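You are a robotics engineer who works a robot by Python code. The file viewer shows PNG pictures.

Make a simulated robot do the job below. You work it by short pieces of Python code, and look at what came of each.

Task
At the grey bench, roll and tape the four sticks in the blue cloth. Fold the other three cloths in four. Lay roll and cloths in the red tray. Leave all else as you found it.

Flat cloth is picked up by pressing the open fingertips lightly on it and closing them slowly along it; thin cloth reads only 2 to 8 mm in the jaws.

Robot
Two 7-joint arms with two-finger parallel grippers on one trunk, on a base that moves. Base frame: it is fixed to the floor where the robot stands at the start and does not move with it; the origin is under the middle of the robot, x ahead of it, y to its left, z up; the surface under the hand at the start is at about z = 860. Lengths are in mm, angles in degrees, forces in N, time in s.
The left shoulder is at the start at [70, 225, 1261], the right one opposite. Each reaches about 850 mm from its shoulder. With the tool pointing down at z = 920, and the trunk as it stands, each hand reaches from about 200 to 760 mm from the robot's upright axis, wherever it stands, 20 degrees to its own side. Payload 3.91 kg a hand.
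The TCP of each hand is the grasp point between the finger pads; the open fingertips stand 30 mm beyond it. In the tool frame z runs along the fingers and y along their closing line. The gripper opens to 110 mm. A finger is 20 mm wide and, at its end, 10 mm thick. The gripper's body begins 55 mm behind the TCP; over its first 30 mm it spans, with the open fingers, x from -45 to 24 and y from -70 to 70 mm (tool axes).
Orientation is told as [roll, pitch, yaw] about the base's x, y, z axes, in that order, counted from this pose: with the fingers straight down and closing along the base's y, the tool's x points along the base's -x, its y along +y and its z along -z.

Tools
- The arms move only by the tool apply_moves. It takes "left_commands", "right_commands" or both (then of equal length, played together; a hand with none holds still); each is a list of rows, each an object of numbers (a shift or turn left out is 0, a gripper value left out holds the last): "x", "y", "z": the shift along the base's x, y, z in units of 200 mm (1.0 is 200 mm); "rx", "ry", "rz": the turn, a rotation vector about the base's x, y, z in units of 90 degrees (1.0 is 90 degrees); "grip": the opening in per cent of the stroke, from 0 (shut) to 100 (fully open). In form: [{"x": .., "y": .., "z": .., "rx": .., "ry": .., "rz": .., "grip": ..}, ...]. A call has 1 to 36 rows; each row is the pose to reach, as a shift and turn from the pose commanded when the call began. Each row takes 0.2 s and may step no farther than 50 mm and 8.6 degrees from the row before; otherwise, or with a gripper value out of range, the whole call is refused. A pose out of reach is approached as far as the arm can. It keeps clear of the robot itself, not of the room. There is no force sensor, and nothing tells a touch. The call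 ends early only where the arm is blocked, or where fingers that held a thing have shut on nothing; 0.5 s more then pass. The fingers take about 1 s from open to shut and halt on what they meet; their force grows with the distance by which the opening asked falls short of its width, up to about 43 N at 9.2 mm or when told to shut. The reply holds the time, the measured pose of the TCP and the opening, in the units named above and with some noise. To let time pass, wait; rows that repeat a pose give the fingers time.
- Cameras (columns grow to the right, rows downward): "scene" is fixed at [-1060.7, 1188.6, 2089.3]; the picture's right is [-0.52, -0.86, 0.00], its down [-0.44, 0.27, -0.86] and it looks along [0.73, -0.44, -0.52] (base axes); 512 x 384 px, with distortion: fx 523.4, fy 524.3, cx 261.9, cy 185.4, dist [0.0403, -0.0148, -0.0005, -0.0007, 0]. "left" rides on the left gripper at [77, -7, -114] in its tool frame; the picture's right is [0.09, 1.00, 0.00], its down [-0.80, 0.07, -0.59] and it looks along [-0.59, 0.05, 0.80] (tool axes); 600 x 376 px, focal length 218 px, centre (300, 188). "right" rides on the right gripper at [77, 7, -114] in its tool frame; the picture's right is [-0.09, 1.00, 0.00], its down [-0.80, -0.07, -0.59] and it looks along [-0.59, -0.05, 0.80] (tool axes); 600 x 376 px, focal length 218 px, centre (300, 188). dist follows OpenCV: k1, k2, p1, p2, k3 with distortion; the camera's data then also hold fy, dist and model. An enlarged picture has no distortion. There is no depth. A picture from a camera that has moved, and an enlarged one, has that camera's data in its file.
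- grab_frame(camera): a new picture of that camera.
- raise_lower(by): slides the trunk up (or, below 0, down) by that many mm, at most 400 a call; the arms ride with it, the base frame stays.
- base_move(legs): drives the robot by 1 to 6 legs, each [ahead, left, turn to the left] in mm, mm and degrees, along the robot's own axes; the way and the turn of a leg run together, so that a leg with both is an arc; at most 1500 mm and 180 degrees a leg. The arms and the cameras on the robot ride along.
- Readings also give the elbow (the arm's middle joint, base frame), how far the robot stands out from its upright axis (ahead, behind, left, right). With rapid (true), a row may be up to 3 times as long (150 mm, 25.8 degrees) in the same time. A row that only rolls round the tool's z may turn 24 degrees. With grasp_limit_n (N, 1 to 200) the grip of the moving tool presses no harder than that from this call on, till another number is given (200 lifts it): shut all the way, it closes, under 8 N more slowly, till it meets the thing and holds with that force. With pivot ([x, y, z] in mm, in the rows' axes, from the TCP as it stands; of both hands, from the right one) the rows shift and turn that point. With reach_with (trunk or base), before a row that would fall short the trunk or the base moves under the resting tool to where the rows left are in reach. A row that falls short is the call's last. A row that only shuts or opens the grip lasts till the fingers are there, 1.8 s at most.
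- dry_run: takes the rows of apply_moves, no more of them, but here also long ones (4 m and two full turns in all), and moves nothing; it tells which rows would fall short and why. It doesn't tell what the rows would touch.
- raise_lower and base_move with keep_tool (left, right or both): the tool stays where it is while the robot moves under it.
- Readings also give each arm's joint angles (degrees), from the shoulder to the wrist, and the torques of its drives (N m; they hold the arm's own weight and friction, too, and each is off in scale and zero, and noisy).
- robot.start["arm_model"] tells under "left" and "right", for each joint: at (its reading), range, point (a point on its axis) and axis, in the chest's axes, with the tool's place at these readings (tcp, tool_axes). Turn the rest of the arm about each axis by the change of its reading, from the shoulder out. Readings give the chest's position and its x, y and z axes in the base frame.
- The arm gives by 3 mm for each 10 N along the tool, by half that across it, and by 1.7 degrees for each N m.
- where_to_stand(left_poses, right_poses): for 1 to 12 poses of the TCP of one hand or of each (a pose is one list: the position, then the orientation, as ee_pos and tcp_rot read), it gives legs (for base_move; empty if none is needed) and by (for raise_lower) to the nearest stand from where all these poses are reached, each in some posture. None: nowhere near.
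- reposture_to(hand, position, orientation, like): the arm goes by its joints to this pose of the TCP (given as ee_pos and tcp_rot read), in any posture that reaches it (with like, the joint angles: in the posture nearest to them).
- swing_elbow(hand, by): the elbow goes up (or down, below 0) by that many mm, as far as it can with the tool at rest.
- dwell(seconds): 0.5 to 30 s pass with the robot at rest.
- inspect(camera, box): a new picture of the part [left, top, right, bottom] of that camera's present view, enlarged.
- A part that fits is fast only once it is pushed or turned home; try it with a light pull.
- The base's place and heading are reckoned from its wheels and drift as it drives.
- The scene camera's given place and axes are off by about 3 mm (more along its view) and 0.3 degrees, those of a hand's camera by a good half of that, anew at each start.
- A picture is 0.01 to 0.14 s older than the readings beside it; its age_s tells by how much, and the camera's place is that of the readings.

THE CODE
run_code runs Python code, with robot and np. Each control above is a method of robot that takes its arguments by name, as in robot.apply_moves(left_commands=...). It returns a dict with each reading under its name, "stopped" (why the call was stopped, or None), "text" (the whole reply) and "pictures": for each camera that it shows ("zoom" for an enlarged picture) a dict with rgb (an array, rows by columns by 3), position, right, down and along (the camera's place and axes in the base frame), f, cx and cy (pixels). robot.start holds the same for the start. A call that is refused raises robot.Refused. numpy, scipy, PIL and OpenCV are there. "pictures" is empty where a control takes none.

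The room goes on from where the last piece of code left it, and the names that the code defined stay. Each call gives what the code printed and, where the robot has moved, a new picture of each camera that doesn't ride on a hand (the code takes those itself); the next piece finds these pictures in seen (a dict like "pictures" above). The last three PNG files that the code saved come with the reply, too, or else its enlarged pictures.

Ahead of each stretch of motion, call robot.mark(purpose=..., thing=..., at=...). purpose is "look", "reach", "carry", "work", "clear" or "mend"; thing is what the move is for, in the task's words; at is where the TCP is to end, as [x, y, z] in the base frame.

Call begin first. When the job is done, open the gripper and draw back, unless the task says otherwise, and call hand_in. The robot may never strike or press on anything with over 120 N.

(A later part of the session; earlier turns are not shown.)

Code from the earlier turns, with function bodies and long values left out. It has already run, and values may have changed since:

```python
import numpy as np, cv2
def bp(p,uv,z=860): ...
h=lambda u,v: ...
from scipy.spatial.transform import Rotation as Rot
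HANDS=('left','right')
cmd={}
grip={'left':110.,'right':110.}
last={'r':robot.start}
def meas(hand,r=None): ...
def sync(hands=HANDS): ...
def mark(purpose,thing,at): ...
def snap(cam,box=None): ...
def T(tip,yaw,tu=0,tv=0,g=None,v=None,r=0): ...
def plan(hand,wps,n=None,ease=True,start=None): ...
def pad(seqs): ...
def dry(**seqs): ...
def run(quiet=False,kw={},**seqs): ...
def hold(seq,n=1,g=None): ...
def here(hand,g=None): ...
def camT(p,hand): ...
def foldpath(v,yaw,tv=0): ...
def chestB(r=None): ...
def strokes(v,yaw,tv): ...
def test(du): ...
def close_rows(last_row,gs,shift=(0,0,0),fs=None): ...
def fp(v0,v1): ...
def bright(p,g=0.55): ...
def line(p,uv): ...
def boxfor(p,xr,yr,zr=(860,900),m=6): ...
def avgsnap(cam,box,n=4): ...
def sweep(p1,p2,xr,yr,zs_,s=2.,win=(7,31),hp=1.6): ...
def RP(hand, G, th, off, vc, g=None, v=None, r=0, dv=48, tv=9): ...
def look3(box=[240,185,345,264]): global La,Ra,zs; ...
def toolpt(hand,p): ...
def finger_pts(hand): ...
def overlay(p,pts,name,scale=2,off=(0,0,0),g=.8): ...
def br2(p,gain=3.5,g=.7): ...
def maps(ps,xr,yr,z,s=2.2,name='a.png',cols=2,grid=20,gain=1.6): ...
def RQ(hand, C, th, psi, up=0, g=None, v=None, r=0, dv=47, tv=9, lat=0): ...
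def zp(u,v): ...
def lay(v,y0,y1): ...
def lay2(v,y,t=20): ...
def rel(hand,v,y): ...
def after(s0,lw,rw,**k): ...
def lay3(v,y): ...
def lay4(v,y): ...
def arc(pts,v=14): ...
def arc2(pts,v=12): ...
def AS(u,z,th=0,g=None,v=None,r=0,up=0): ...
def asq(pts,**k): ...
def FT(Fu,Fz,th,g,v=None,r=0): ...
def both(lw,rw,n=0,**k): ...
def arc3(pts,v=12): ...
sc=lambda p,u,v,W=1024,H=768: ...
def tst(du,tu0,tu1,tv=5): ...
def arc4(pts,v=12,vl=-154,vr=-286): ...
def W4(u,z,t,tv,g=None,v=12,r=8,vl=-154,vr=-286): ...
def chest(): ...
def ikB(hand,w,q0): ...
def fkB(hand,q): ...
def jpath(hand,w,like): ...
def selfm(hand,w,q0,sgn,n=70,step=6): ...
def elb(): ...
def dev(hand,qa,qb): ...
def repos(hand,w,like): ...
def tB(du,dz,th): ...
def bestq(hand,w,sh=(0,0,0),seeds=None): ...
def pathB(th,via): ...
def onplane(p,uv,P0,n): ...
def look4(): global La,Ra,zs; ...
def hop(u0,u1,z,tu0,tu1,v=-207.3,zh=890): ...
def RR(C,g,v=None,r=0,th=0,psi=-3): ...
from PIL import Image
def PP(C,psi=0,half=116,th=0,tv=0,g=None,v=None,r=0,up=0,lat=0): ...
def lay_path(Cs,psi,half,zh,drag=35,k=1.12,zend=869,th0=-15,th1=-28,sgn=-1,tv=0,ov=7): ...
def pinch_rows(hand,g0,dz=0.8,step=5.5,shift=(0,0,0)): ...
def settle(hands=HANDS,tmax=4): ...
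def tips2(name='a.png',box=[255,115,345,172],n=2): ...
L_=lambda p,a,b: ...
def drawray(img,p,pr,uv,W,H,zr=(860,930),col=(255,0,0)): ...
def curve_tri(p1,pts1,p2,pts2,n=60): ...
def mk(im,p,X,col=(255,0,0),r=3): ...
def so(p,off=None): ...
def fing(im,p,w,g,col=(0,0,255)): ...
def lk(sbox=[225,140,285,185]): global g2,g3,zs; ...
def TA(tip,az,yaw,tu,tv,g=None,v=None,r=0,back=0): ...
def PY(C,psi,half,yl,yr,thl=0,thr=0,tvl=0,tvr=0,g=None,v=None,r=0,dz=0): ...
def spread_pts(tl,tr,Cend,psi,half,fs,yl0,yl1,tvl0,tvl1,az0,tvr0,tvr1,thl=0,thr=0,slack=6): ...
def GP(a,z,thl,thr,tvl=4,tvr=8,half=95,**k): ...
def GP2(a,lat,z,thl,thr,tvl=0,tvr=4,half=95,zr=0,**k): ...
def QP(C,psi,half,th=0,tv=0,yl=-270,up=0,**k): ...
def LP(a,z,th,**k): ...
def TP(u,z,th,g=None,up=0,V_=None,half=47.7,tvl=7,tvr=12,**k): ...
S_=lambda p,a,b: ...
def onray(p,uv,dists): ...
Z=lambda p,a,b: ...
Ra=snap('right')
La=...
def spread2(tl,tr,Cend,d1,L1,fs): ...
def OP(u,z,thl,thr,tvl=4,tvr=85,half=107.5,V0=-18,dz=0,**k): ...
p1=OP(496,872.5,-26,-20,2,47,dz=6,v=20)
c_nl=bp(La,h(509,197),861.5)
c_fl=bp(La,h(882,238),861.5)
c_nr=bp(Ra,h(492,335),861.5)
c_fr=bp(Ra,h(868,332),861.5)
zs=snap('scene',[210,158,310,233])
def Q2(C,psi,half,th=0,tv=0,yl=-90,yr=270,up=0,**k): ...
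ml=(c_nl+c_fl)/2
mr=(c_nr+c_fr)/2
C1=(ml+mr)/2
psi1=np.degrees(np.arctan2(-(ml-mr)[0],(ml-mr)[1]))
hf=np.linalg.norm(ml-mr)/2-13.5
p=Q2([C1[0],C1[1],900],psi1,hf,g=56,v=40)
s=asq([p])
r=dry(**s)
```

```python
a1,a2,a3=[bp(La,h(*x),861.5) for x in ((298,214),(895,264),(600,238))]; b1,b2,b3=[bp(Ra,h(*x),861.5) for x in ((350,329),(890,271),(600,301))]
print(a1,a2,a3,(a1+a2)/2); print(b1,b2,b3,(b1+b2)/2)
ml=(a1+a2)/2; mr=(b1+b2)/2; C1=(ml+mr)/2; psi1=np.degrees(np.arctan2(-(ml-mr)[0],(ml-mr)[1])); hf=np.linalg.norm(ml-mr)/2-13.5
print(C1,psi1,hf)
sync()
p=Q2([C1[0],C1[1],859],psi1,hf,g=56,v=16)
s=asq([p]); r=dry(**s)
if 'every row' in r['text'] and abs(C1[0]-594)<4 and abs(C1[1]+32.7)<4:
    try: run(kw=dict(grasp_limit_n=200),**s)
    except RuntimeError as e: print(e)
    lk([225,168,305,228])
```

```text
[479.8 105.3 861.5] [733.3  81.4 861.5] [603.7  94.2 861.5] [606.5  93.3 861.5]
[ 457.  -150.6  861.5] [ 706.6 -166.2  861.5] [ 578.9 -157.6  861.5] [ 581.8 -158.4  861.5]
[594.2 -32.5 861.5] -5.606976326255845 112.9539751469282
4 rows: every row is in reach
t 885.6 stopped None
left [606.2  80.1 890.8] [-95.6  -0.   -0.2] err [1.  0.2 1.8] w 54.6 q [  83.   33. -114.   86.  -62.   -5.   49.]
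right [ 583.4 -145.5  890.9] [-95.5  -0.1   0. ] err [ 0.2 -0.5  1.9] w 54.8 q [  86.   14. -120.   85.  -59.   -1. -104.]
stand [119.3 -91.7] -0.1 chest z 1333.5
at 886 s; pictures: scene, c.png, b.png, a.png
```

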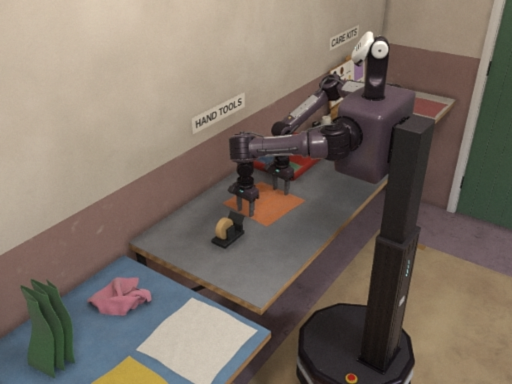

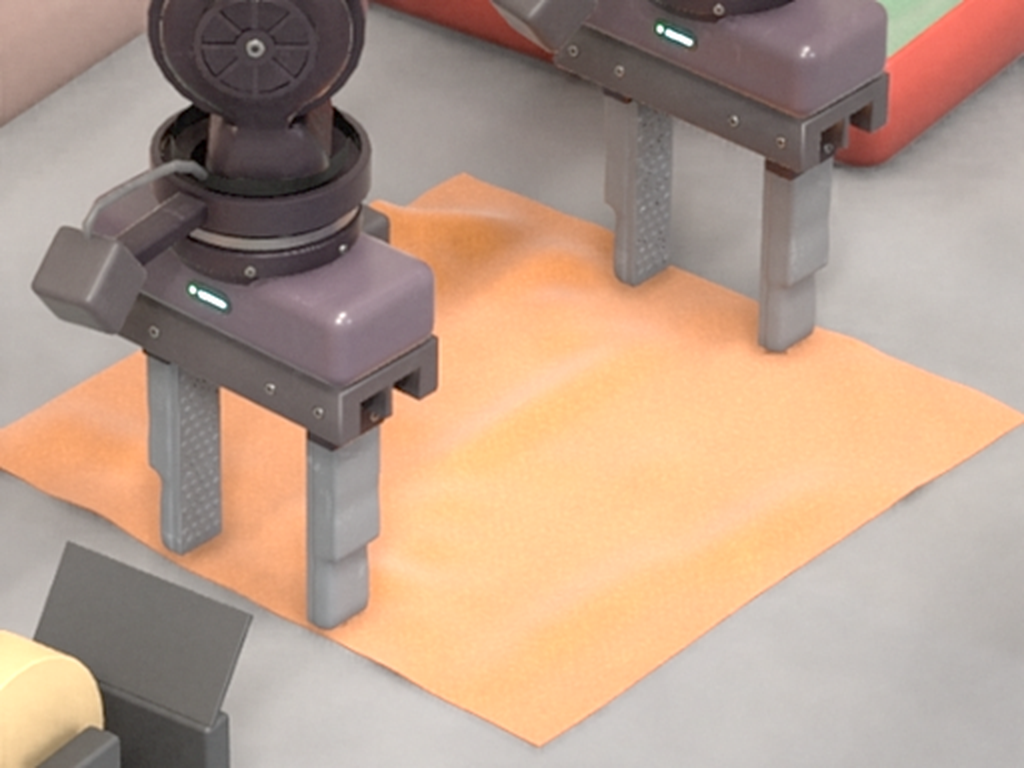

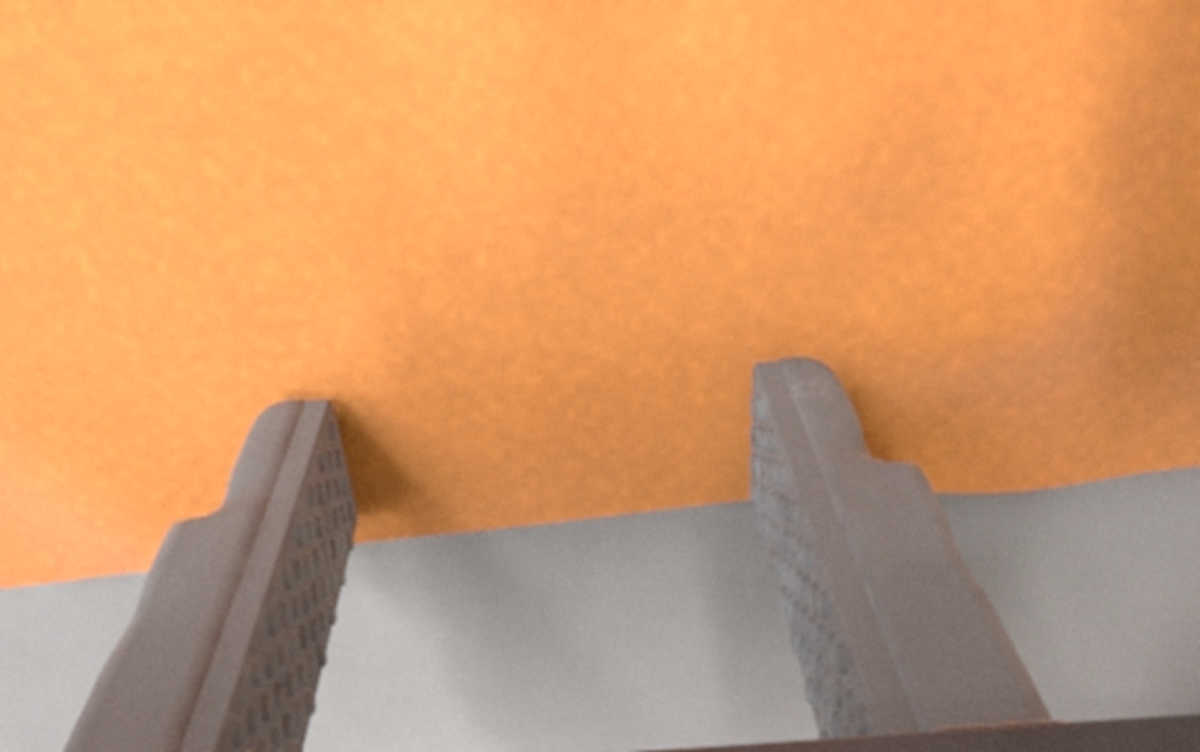

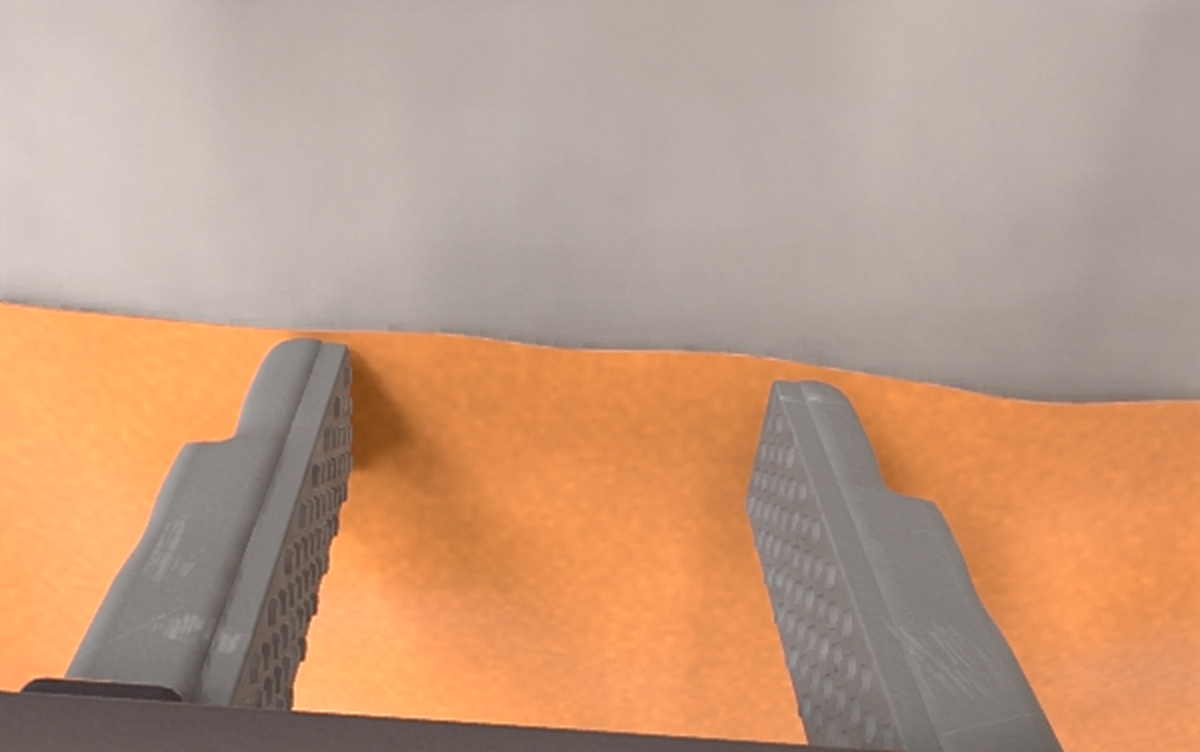

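```python
mark('work','orange cloth',cmd['left'][0])
s={k:sum([here(k,g) for g in (42,28,14,0)],[]) for k in HANDS}
try:
    run(kw=dict(grasp_limit_n=22),**s); settle()
except RuntimeError as e: print(e)
lk([225,168,305,228])
```

```text
t 894.4 stopped None
left [605.7  80.  890.8] [-95.7  -0.   -0.2] err [0.5 0.1 1.8] w 2.7 q [  82.   33. -114.   86.  -62.   -5.   48.]
right [ 583.3 -144.7  890.9] [-95.3  -0.5   0.1] err [0.1 0.3 1.9] w 2.2 q [  86.   14. -120.   85.  -59.   -2. -104.]
stand [119.3 -91.7] -0.1 chest z 1333.5
at 894 s; pictures: scene, c.png, b.png, a.png
```

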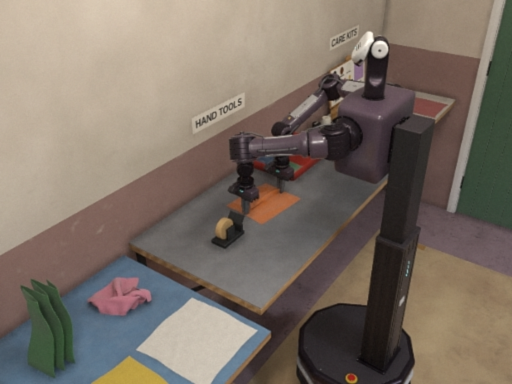

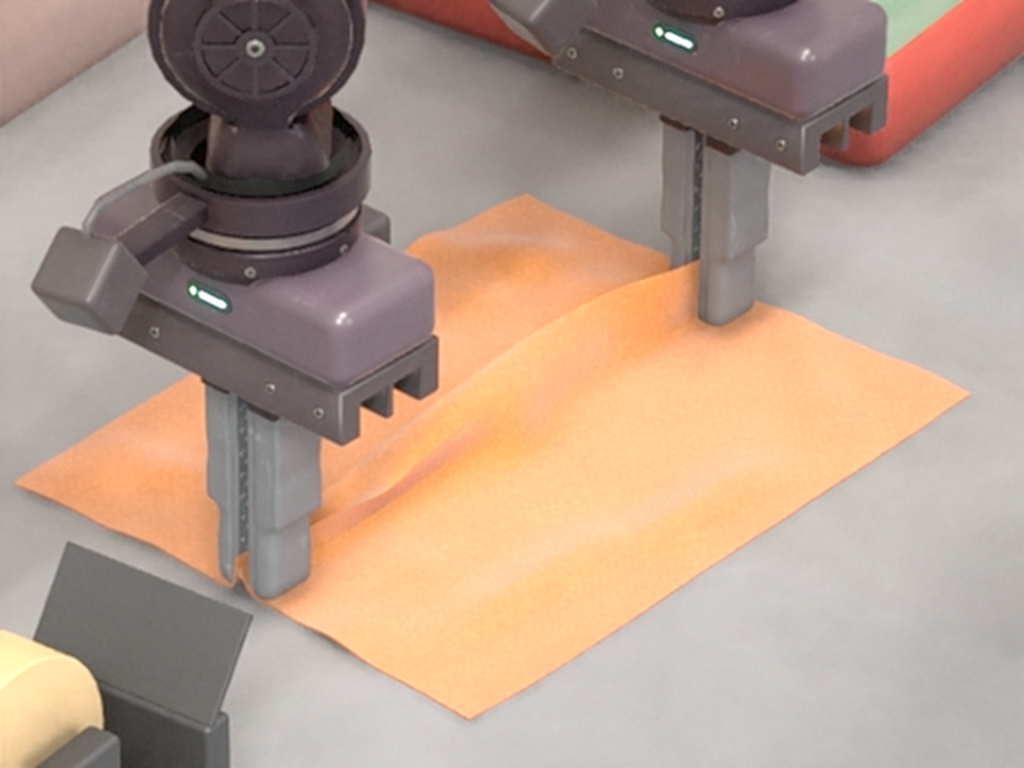

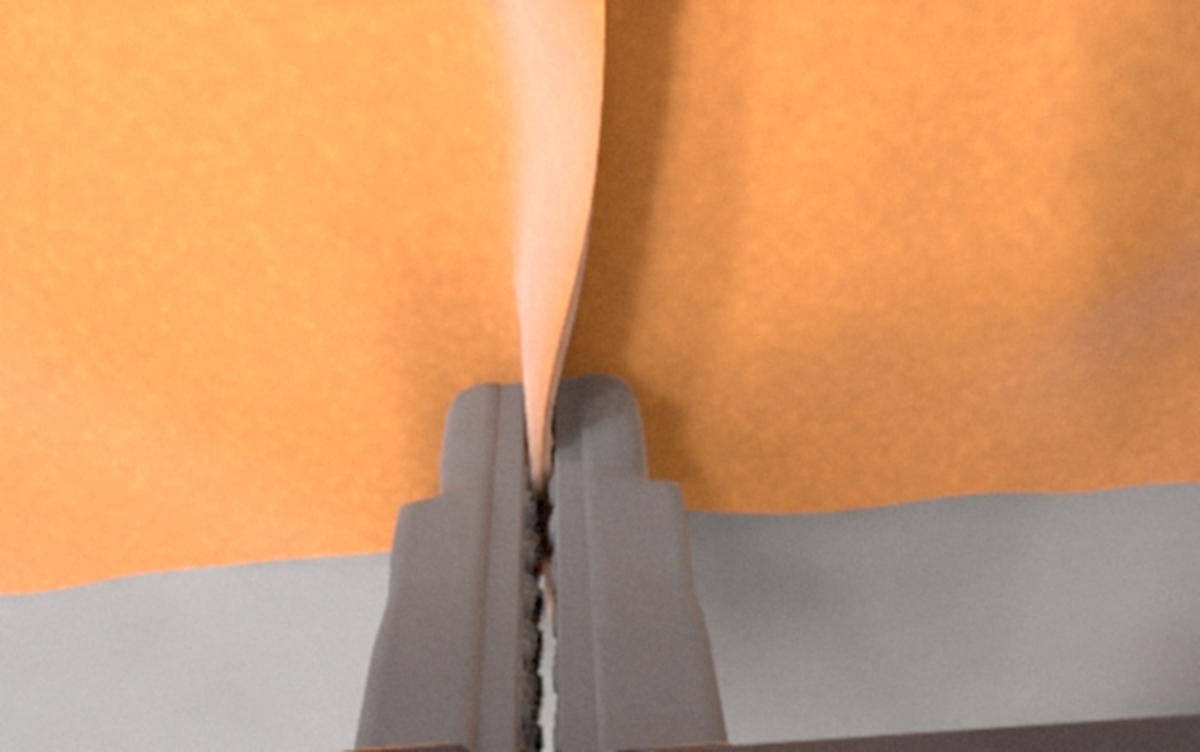

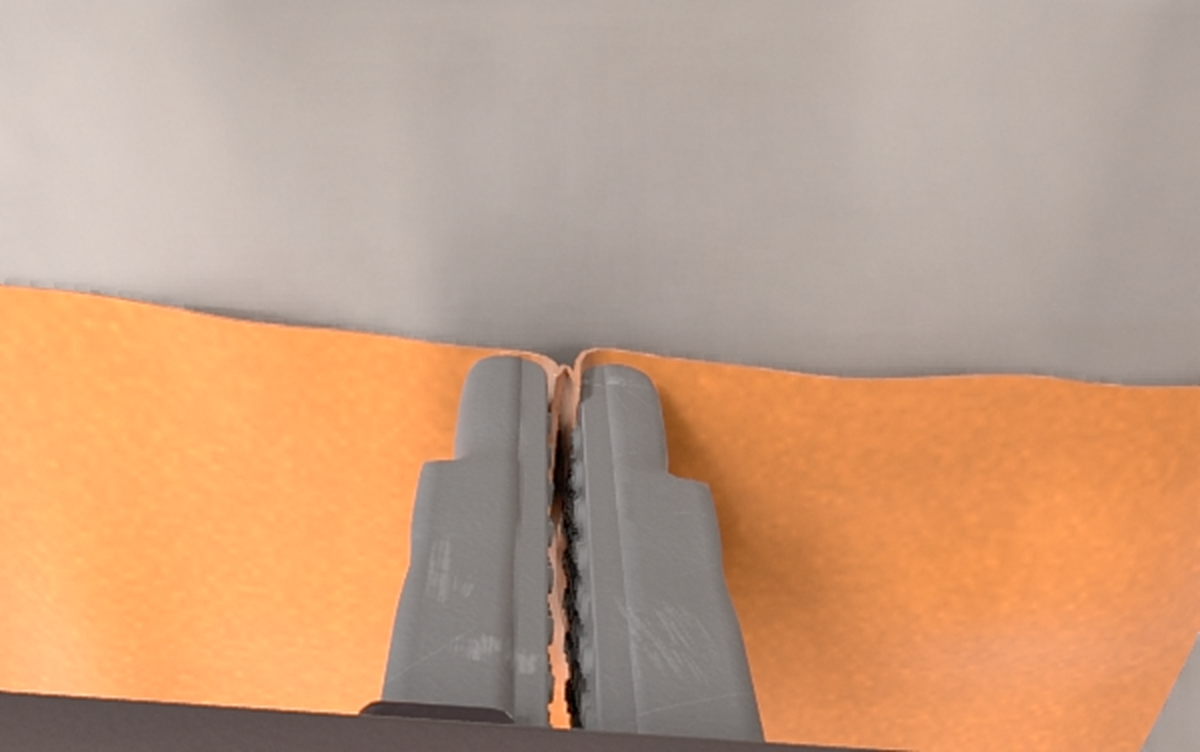

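```python
La=snap('left'); Ra=snap('right')
maps([La,Ra],(460,760),(-190,130),861.5,s=2.4,cols=2,gain=1.2,name='b.png')
tips2('a.png',box=[270,125,330,163],n=3)
zz=avgsnap('scene',[236,196,268,220],4); Image.fromarray(br2(zz,1.3,.8)).resize((1024,768),Image.LANCZOS).save('c.png')
def corners(p):
    im=p['rgb'].astype(float); m=(im[...,0]-im[...,2]>60)&(im[...,1]-im[...,2]>25)
    ys,xs=np.nonzero(m); P=np.array([bp(p,(x,y),861.5) for x,y in zip(xs[::3],ys[::3])]); return P
e_u=np.array([np.cos(np.radians(psi1)),np.sin(np.radians(psi1)),0]); e_v=np.array([-e_u[1],e_u[0],0])
for k,p,sg in (('left',La,1),('right',Ra,-1)):
    P=corners(p); t=meas(k)[0]; a=(P-t)@e_u; b=(P-t)@e_v*sg; m=(b>-20)&(b<25)&(abs(a)<150)
    print(k,a[m].min().round(1),a[m].max().round(1))
```

```text
left -103.8 100.9
right -101.6 99.8
at 894 s; pictures: b.png, a.png, c.png
```

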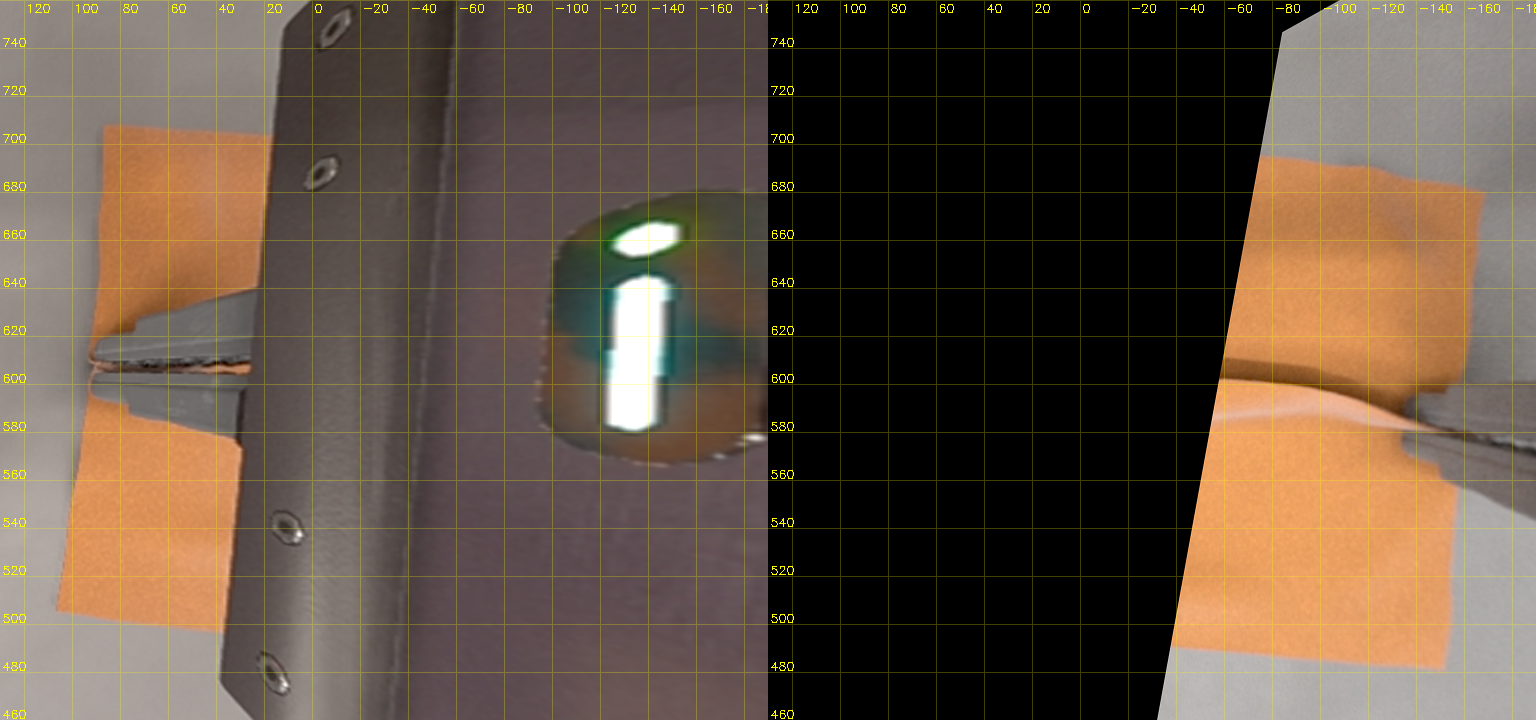

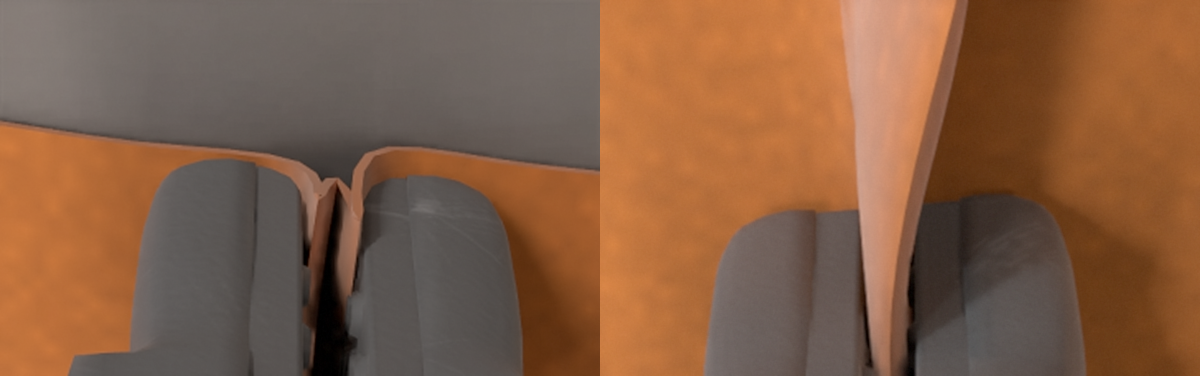

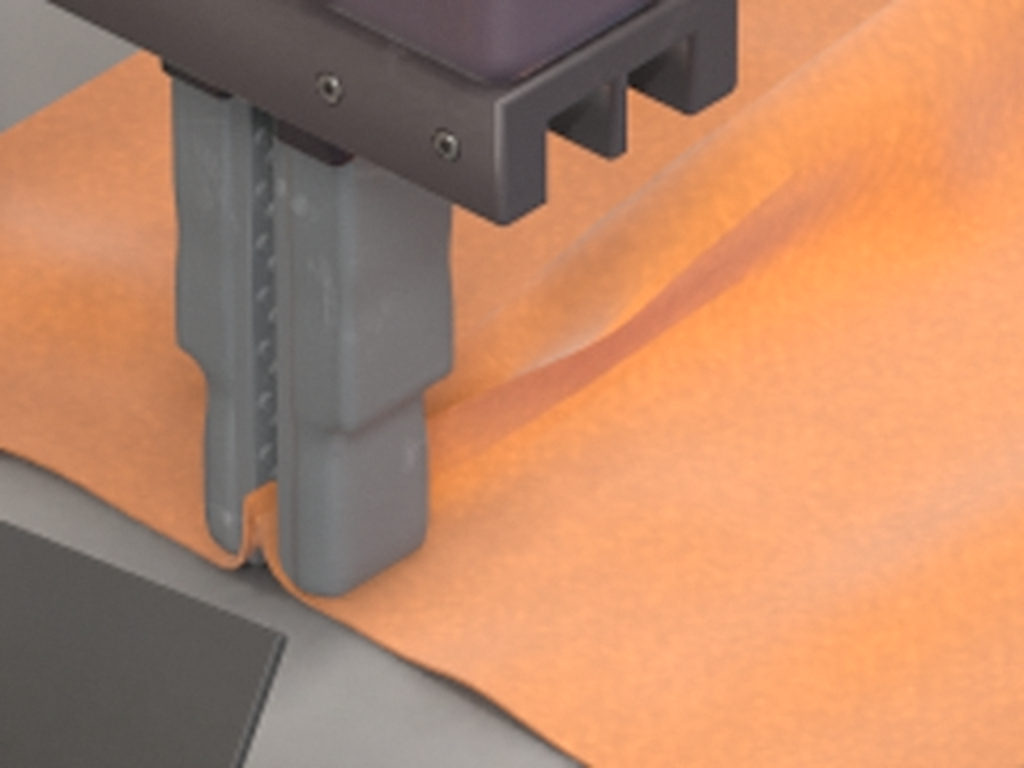

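```python
mark('mend','orange cloth',cmd['left'][0])
grip['left']=3.
try: run(kw=dict(grasp_limit_n=200),left=here('left',42))
except RuntimeError as e: print(e)
g3=avgsnap('left',[200,75,420,215],2); Image.fromarray(br2(g3,1.2,.8)).resize((1200,752),Image.LANCZOS).save('a.png')
zz=avgsnap('scene',[232,182,288,224],4); Image.fromarray(br2(zz,1.3,.8)).resize((1024,768),Image.LANCZOS).save('c.png')
```

```text
t 895.2 stopped None
left [606.3  79.9 890.7] [-95.7  -0.   -0.1] err [1.1 0.  1.7] w 41.5 q [  83.   33. -114.   86.  -62.   -5.   48.]
right [ 583.4 -144.7  890.9] [-95.3  -0.4   0.1] err [0.2 0.2 1.9] w 2.2 q [  86.   14. -120.   85.  -59.   -2. -103.]
stand [119.3 -91.7] -0.1 chest z 1333.5
at 895 s; pictures: scene, a.png, c.png
```

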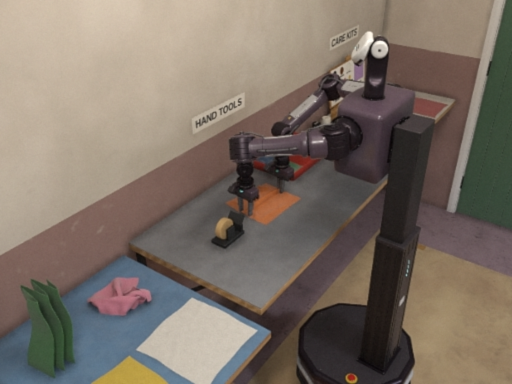

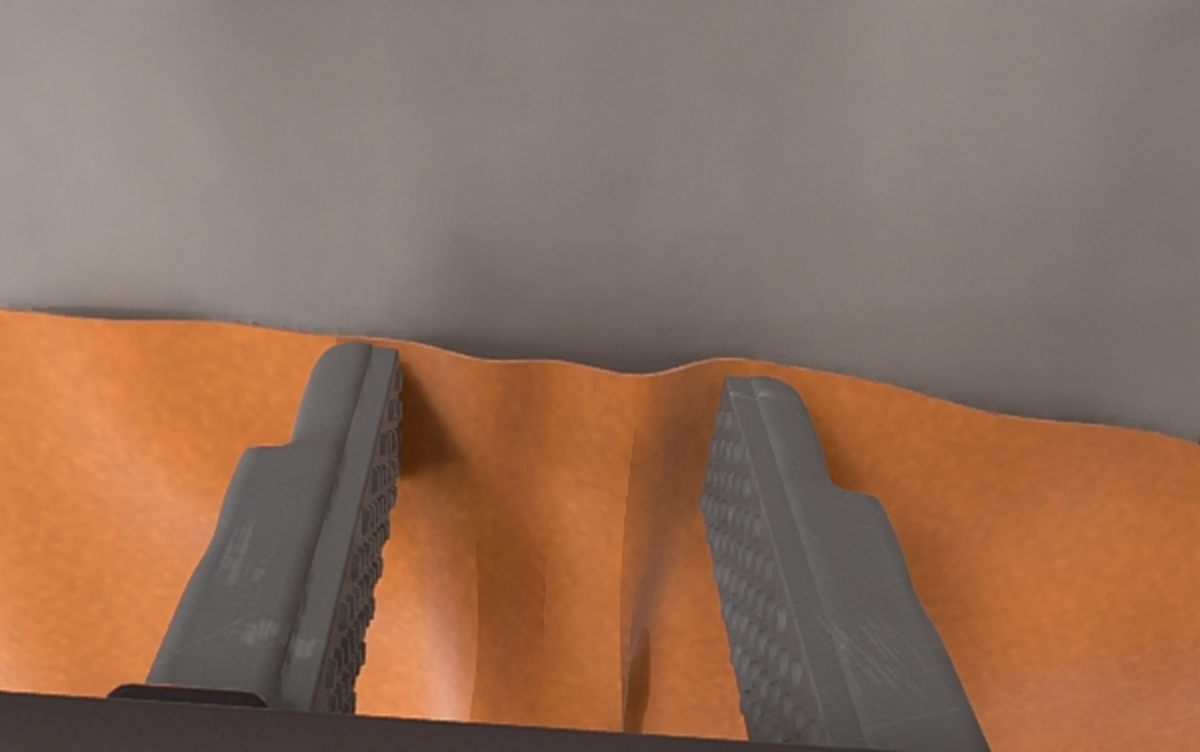

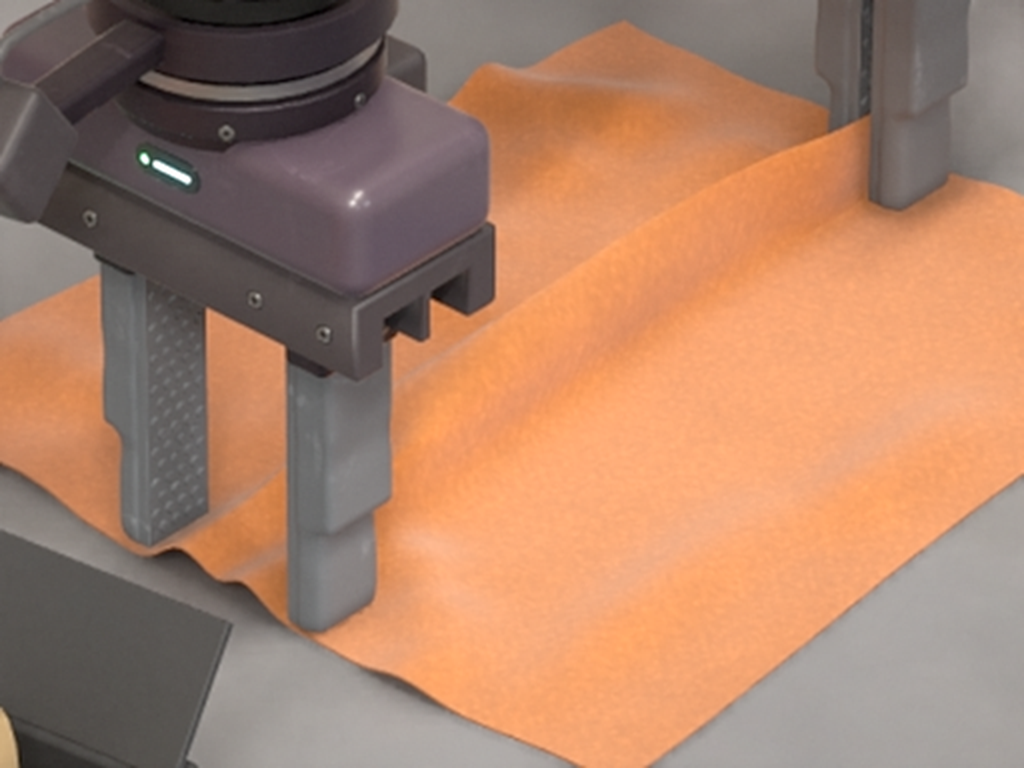

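```python
pr=Q2([C1[0],C1[1],859],psi1,hf)[1]
w=dict(P=pr['P']+np.array([0,0,47])+e_v*4.5,O=Rot.from_rotvec(-np.radians(8)*e_u).as_matrix()@pr['O'],g=None,v=18,r=0)
w=Q2([C1[0],C1[1],906],psi1,hf-4.5,tv=-9,v=18)[1]
s=dict(right=plan('right',[w])); r=dry(**s)
if 'every row' in r['text']:
    try: run(kw=dict(grasp_limit_n=22),**s)
    except RuntimeError as e: print(e)
g3=avgsnap('left',[200,75,420,215],2); Image.fromarray(br2(g3,1.2,.8)).resize((1200,752),Image.LANCZOS).save('a.png')
zz=avgsnap('scene',[228,172,296,223],4); Image.fromarray(br2(zz,1.3,.8)).resize((1024,768),Image.LANCZOS).save('c.png')
```

```text
4 rows: every row is in reach
t 896.8 stopped None
left [606.4  80.  890.7] [-95.7  -0.   -0.1] err [1.2 0.1 1.7] w 41.5 q [  83.   33. -114.   86.  -62.   -5.   48.]
right [ 584.  -136.1  935.7] [-95.6   0.5   9.2] err [-0.  -0.3  0.1] w 2.2 q [  91.    7. -118.   82.  -71.    3.  -98.]
stand [119.3 -91.7] -0.1 chest z 1333.5
at 897 s; pictures: scene, a.png, c.png
```

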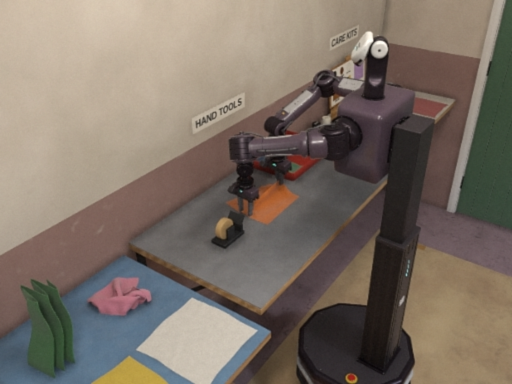

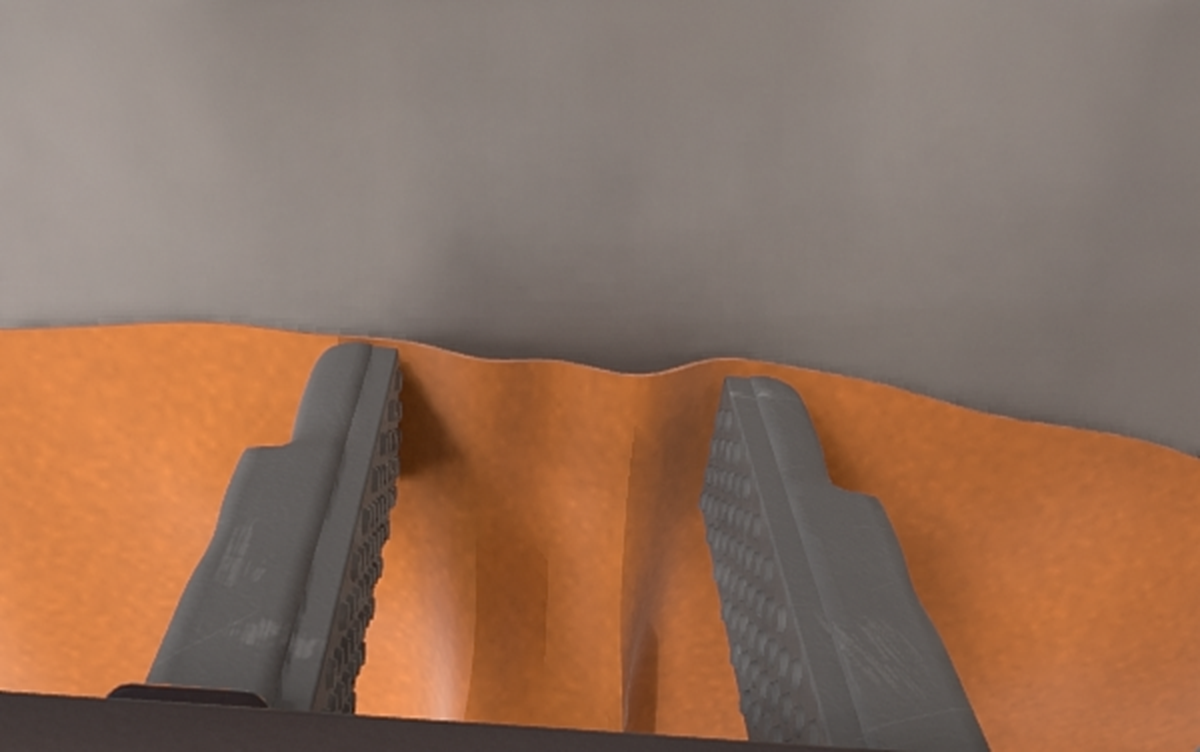

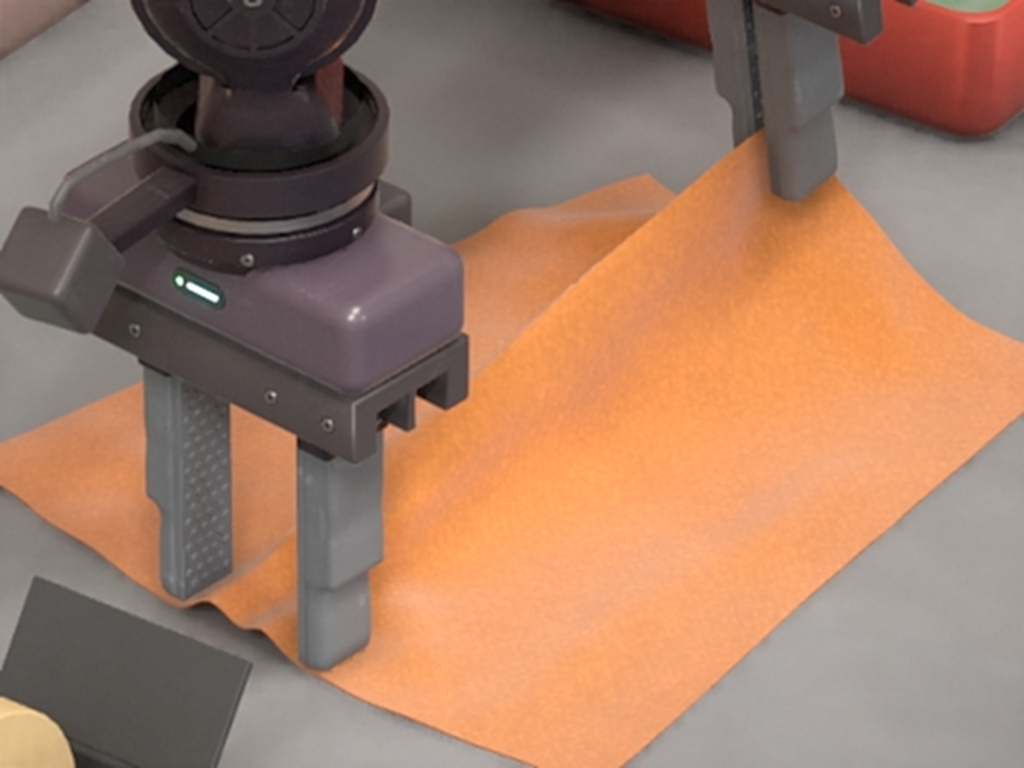

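```python
mark('work','orange cloth',cmd['left'][0])
try: run(kw=dict(grasp_limit_n=22),left=here('left',30)+here('left',20))
except RuntimeError as e: print(e)
g3=avgsnap('left',[230,100,380,194],2); Image.fromarray(br2(g3,1.2,.8)).resize((1200,752),Image.LANCZOS).save('a.png')
zz=avgsnap('scene',[236,196,268,220],4); Image.fromarray(br2(zz,1.3,.8)).resize((1024,768),Image.LANCZOS).save('c.png')
```

```text
t 898.6 stopped None
left [606.2  80.2 890.7] [-95.6  -0.   -0. ] err [1.  0.3 1.7] w 20.2 q [  82.   33. -113.   86.  -62.   -5.   48.]
right [ 583.9 -136.4  935.3] [-95.6   0.5   9.2] err [-0.1 -0.6 -0.3] w 2.2 q [  91.    7. -118.   82.  -71.    3.  -98.]
stand [119.3 -91.7] -0.1 chest z 1333.5
at 899 s; pictures: scene, a.png, c.png
```

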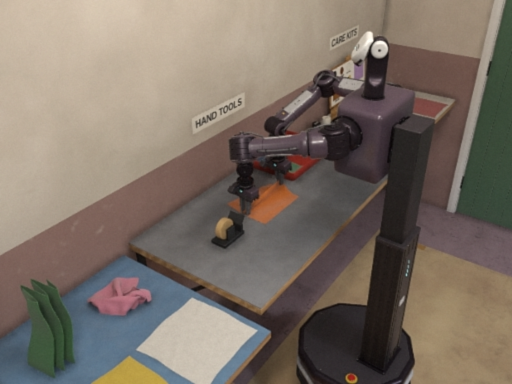

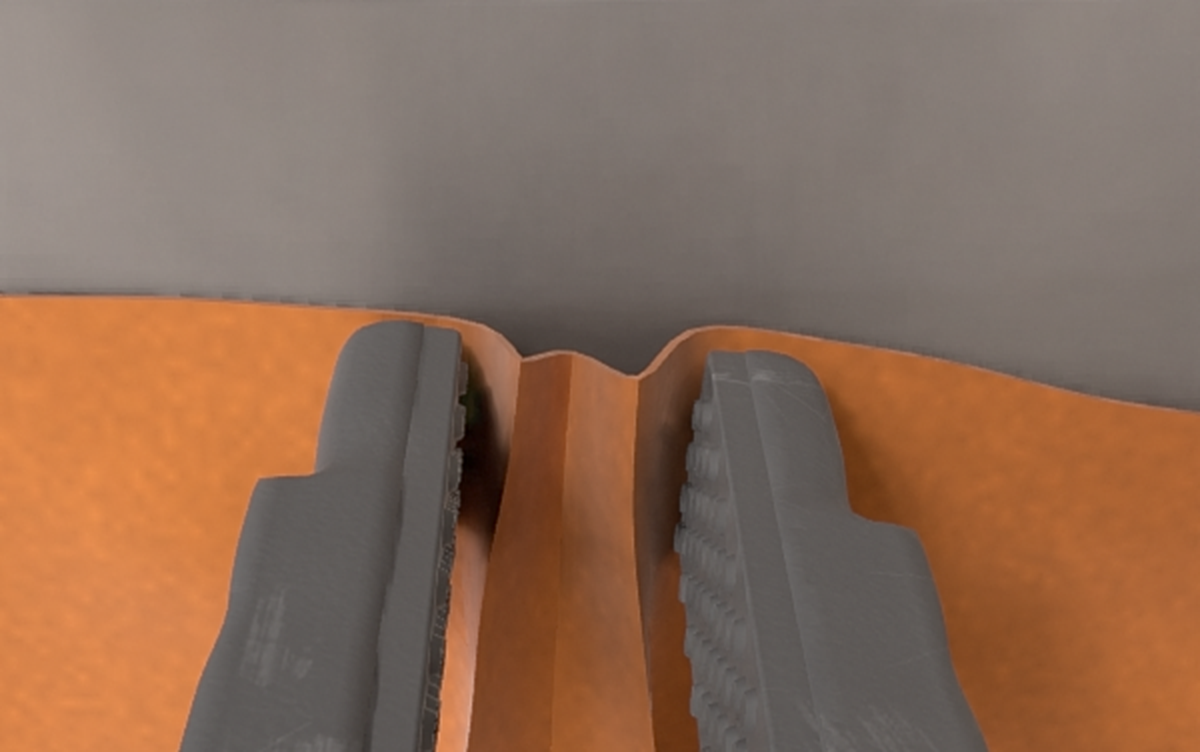

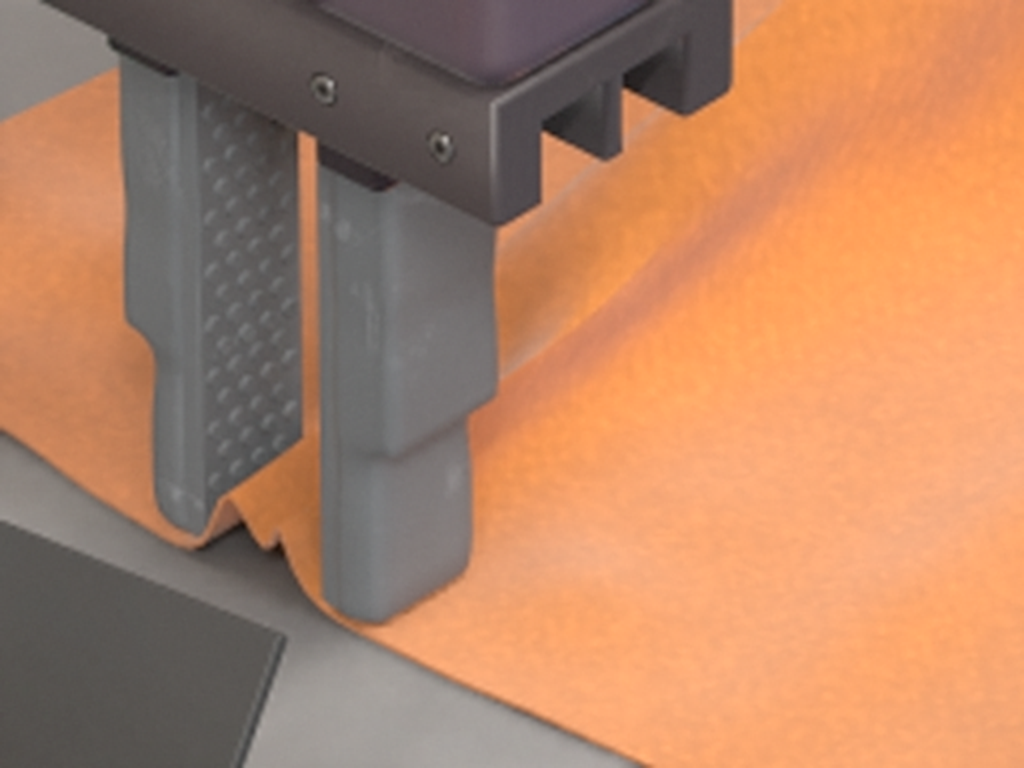

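```python
try:
    run(kw=dict(grasp_limit_n=30),left=here('left',10)+here('left',0)); settle(['left'])
    if last['r']['left_grip_width']<6:
        a=Q2([C1[0],C1[1],915],psi1,hf-1,v=22,r=20); a[1]=Q2([C1[0],C1[1],925],psi1,hf-1,tv=-2,v=22,r=20)[1]
        pts=[a,Q2([C1[0]+6,C1[1]-4,985],psi1-4,hf-0.5,v=26)]
        s=asq(pts); r=dry(**s)
        if 'every row' in r['text']:
            mark('work','orange cloth',pts[-1][0]['P']); run(kw=dict(grasp_limit_n=30),**s)
except RuntimeError as e: print(e)
look3([222,150,312,218])
```

```text
t 904.8 stopped None
left [606.   80.5 890.7] [-95.7  -0.1   0. ] err [0.8 0.6 1.7] w 2.2 q [  82.   33. -113.   86.  -62.   -5.   48.]
right [ 583.9 -136.3  935.3] [-95.6   0.5   9.2] err [-0.1 -0.5 -0.3] w 2.2 q [  91.    7. -118.   83.  -71.    3.  -98.]
stand [119.3 -91.7] -0.1 chest z 1333.5
7 rows: every row is in reach
t 907.3 stopped None
left [ 619.    74.4 1015.8] [-99.7   0.1  -0.1] err [0.1 0.  0.8] w 2.5 q [ 100.   34. -114.   95.  -71.    6.   51.]
right [ 581.6 -148.3 1014.4] [-99.6  -0.1   0.3] err [ 0.2 -0.9 -0.6] w 2.2 q [ 100.   20. -112.   97.  -70.    6.  -94.]
stand [119.3 -91.7] -0.1 chest z 1334.9
at 908 s; pictures: scene, a.png, b.png, c.png
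```

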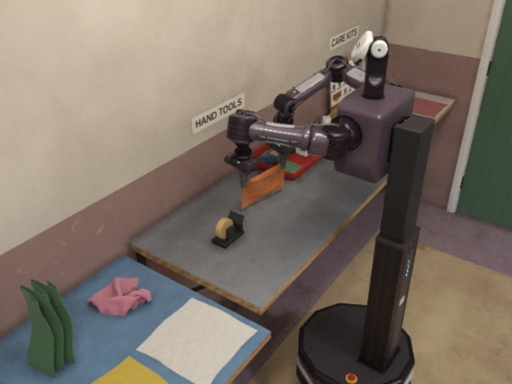

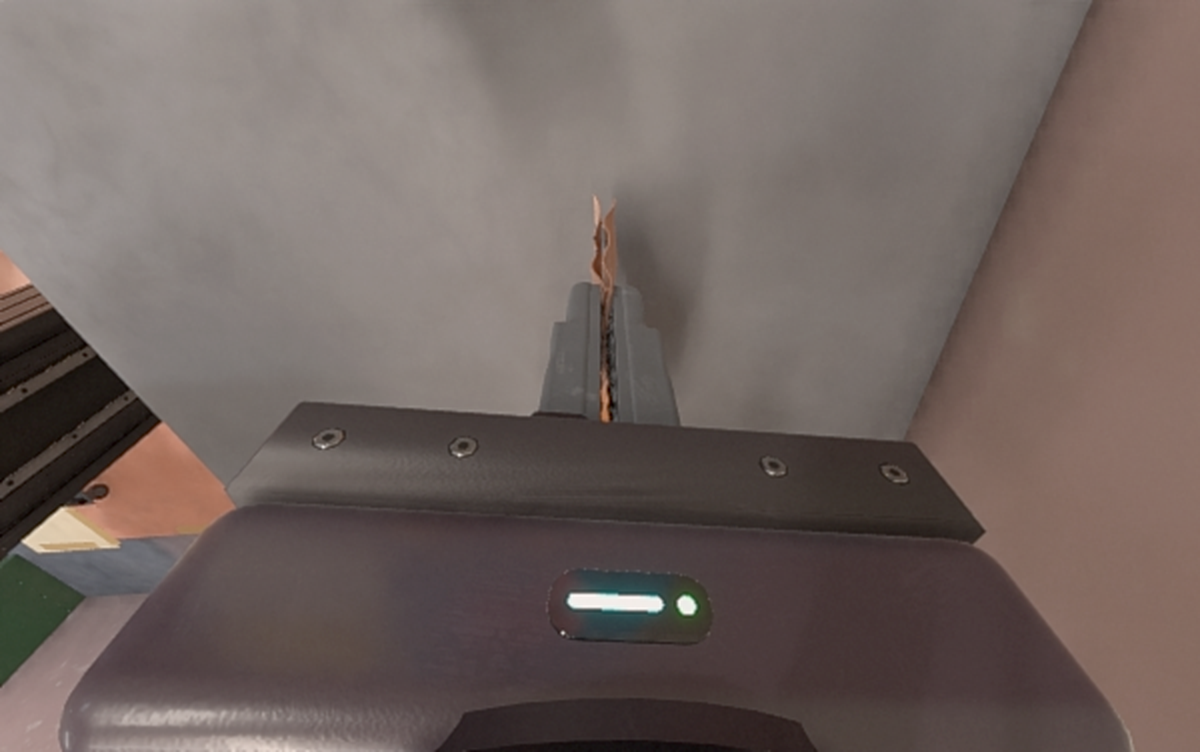

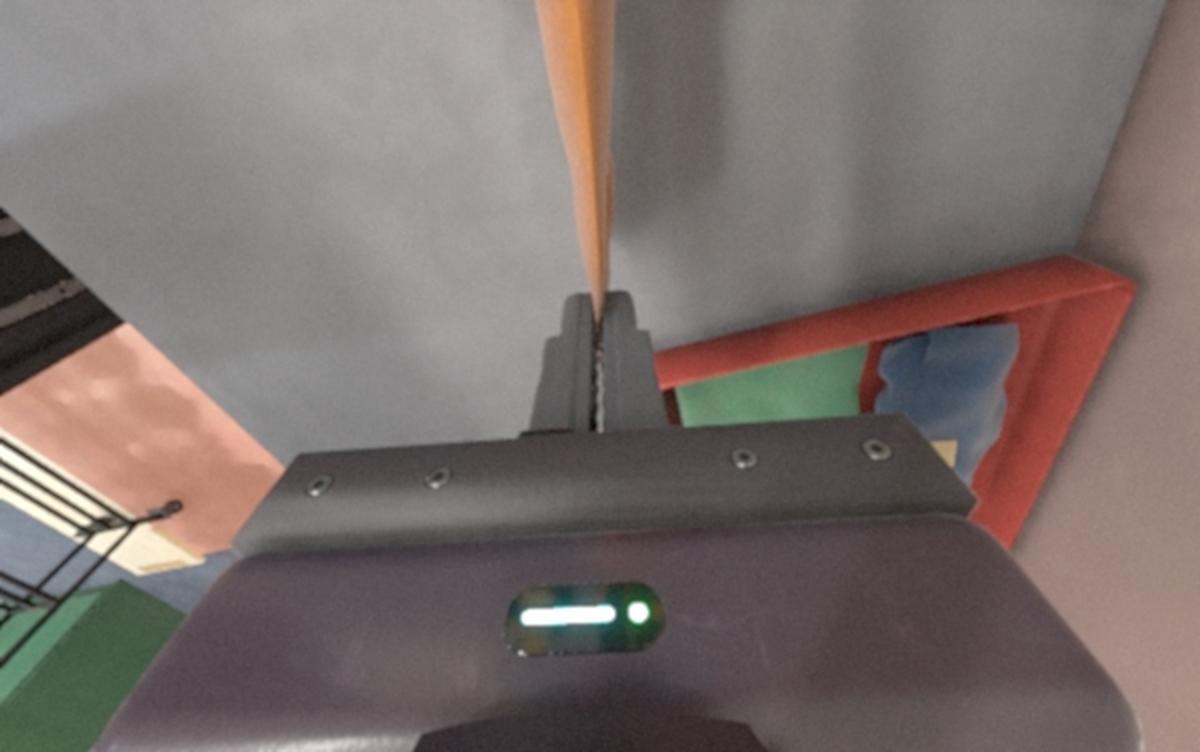

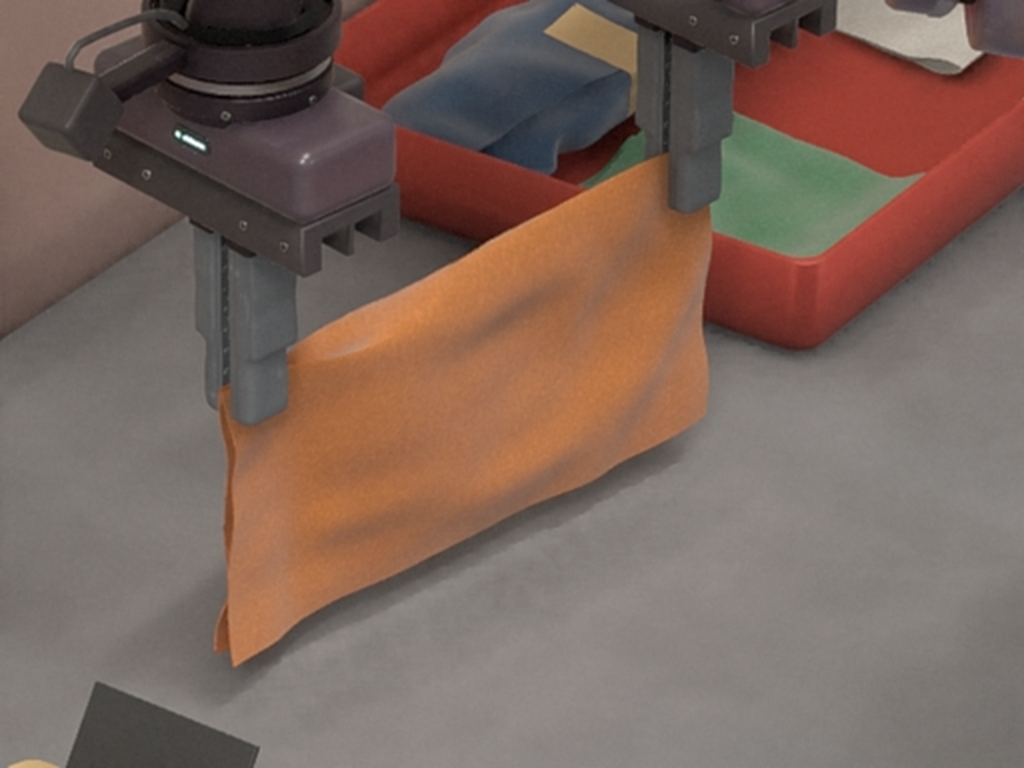

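```python
def lay1(psiL,S0):
    d=-np.array([np.cos(np.radians(psiL)),np.sin(np.radians(psiL))]); S0=np.array(S0,float)
    return d,(lambda a,z,th,**k: Q2([*(S0+d*a),z],psiL,hf-0.5,th=th,**k))
for psiL,S0 in ((-38,(650,-108)),(-30,(660,-90))):
    d,F=lay1(psiL,S0)
    pts=[F(-4,980,-10,r=10),F(1,963,-16,v=14,r=5),F(13,953,-17,v=14,r=5),F(38,947,-19,v=18,r=8),F(62,928,-22,v=22,r=10),F(130,869.5,-26,v=22),F(130,872.5,-26,up=42)]
    C2=np.array(S0)+d*68
    pts+=[PY([*C2,930],psiL+90,47.5,-90,90,0,0,9.5,9.5),PY([*C2,861],psiL+90,47.5,-90,90,0,0,9.5,9.5)]
    s=asq(pts); print(psiL,S0); r=dry(**s)
```

```text
-38 (650, -108)
29 rows: every row is in reach
-30 (660, -90)
28 rows: every row is in reach
at 908 s; pictures: scene
```

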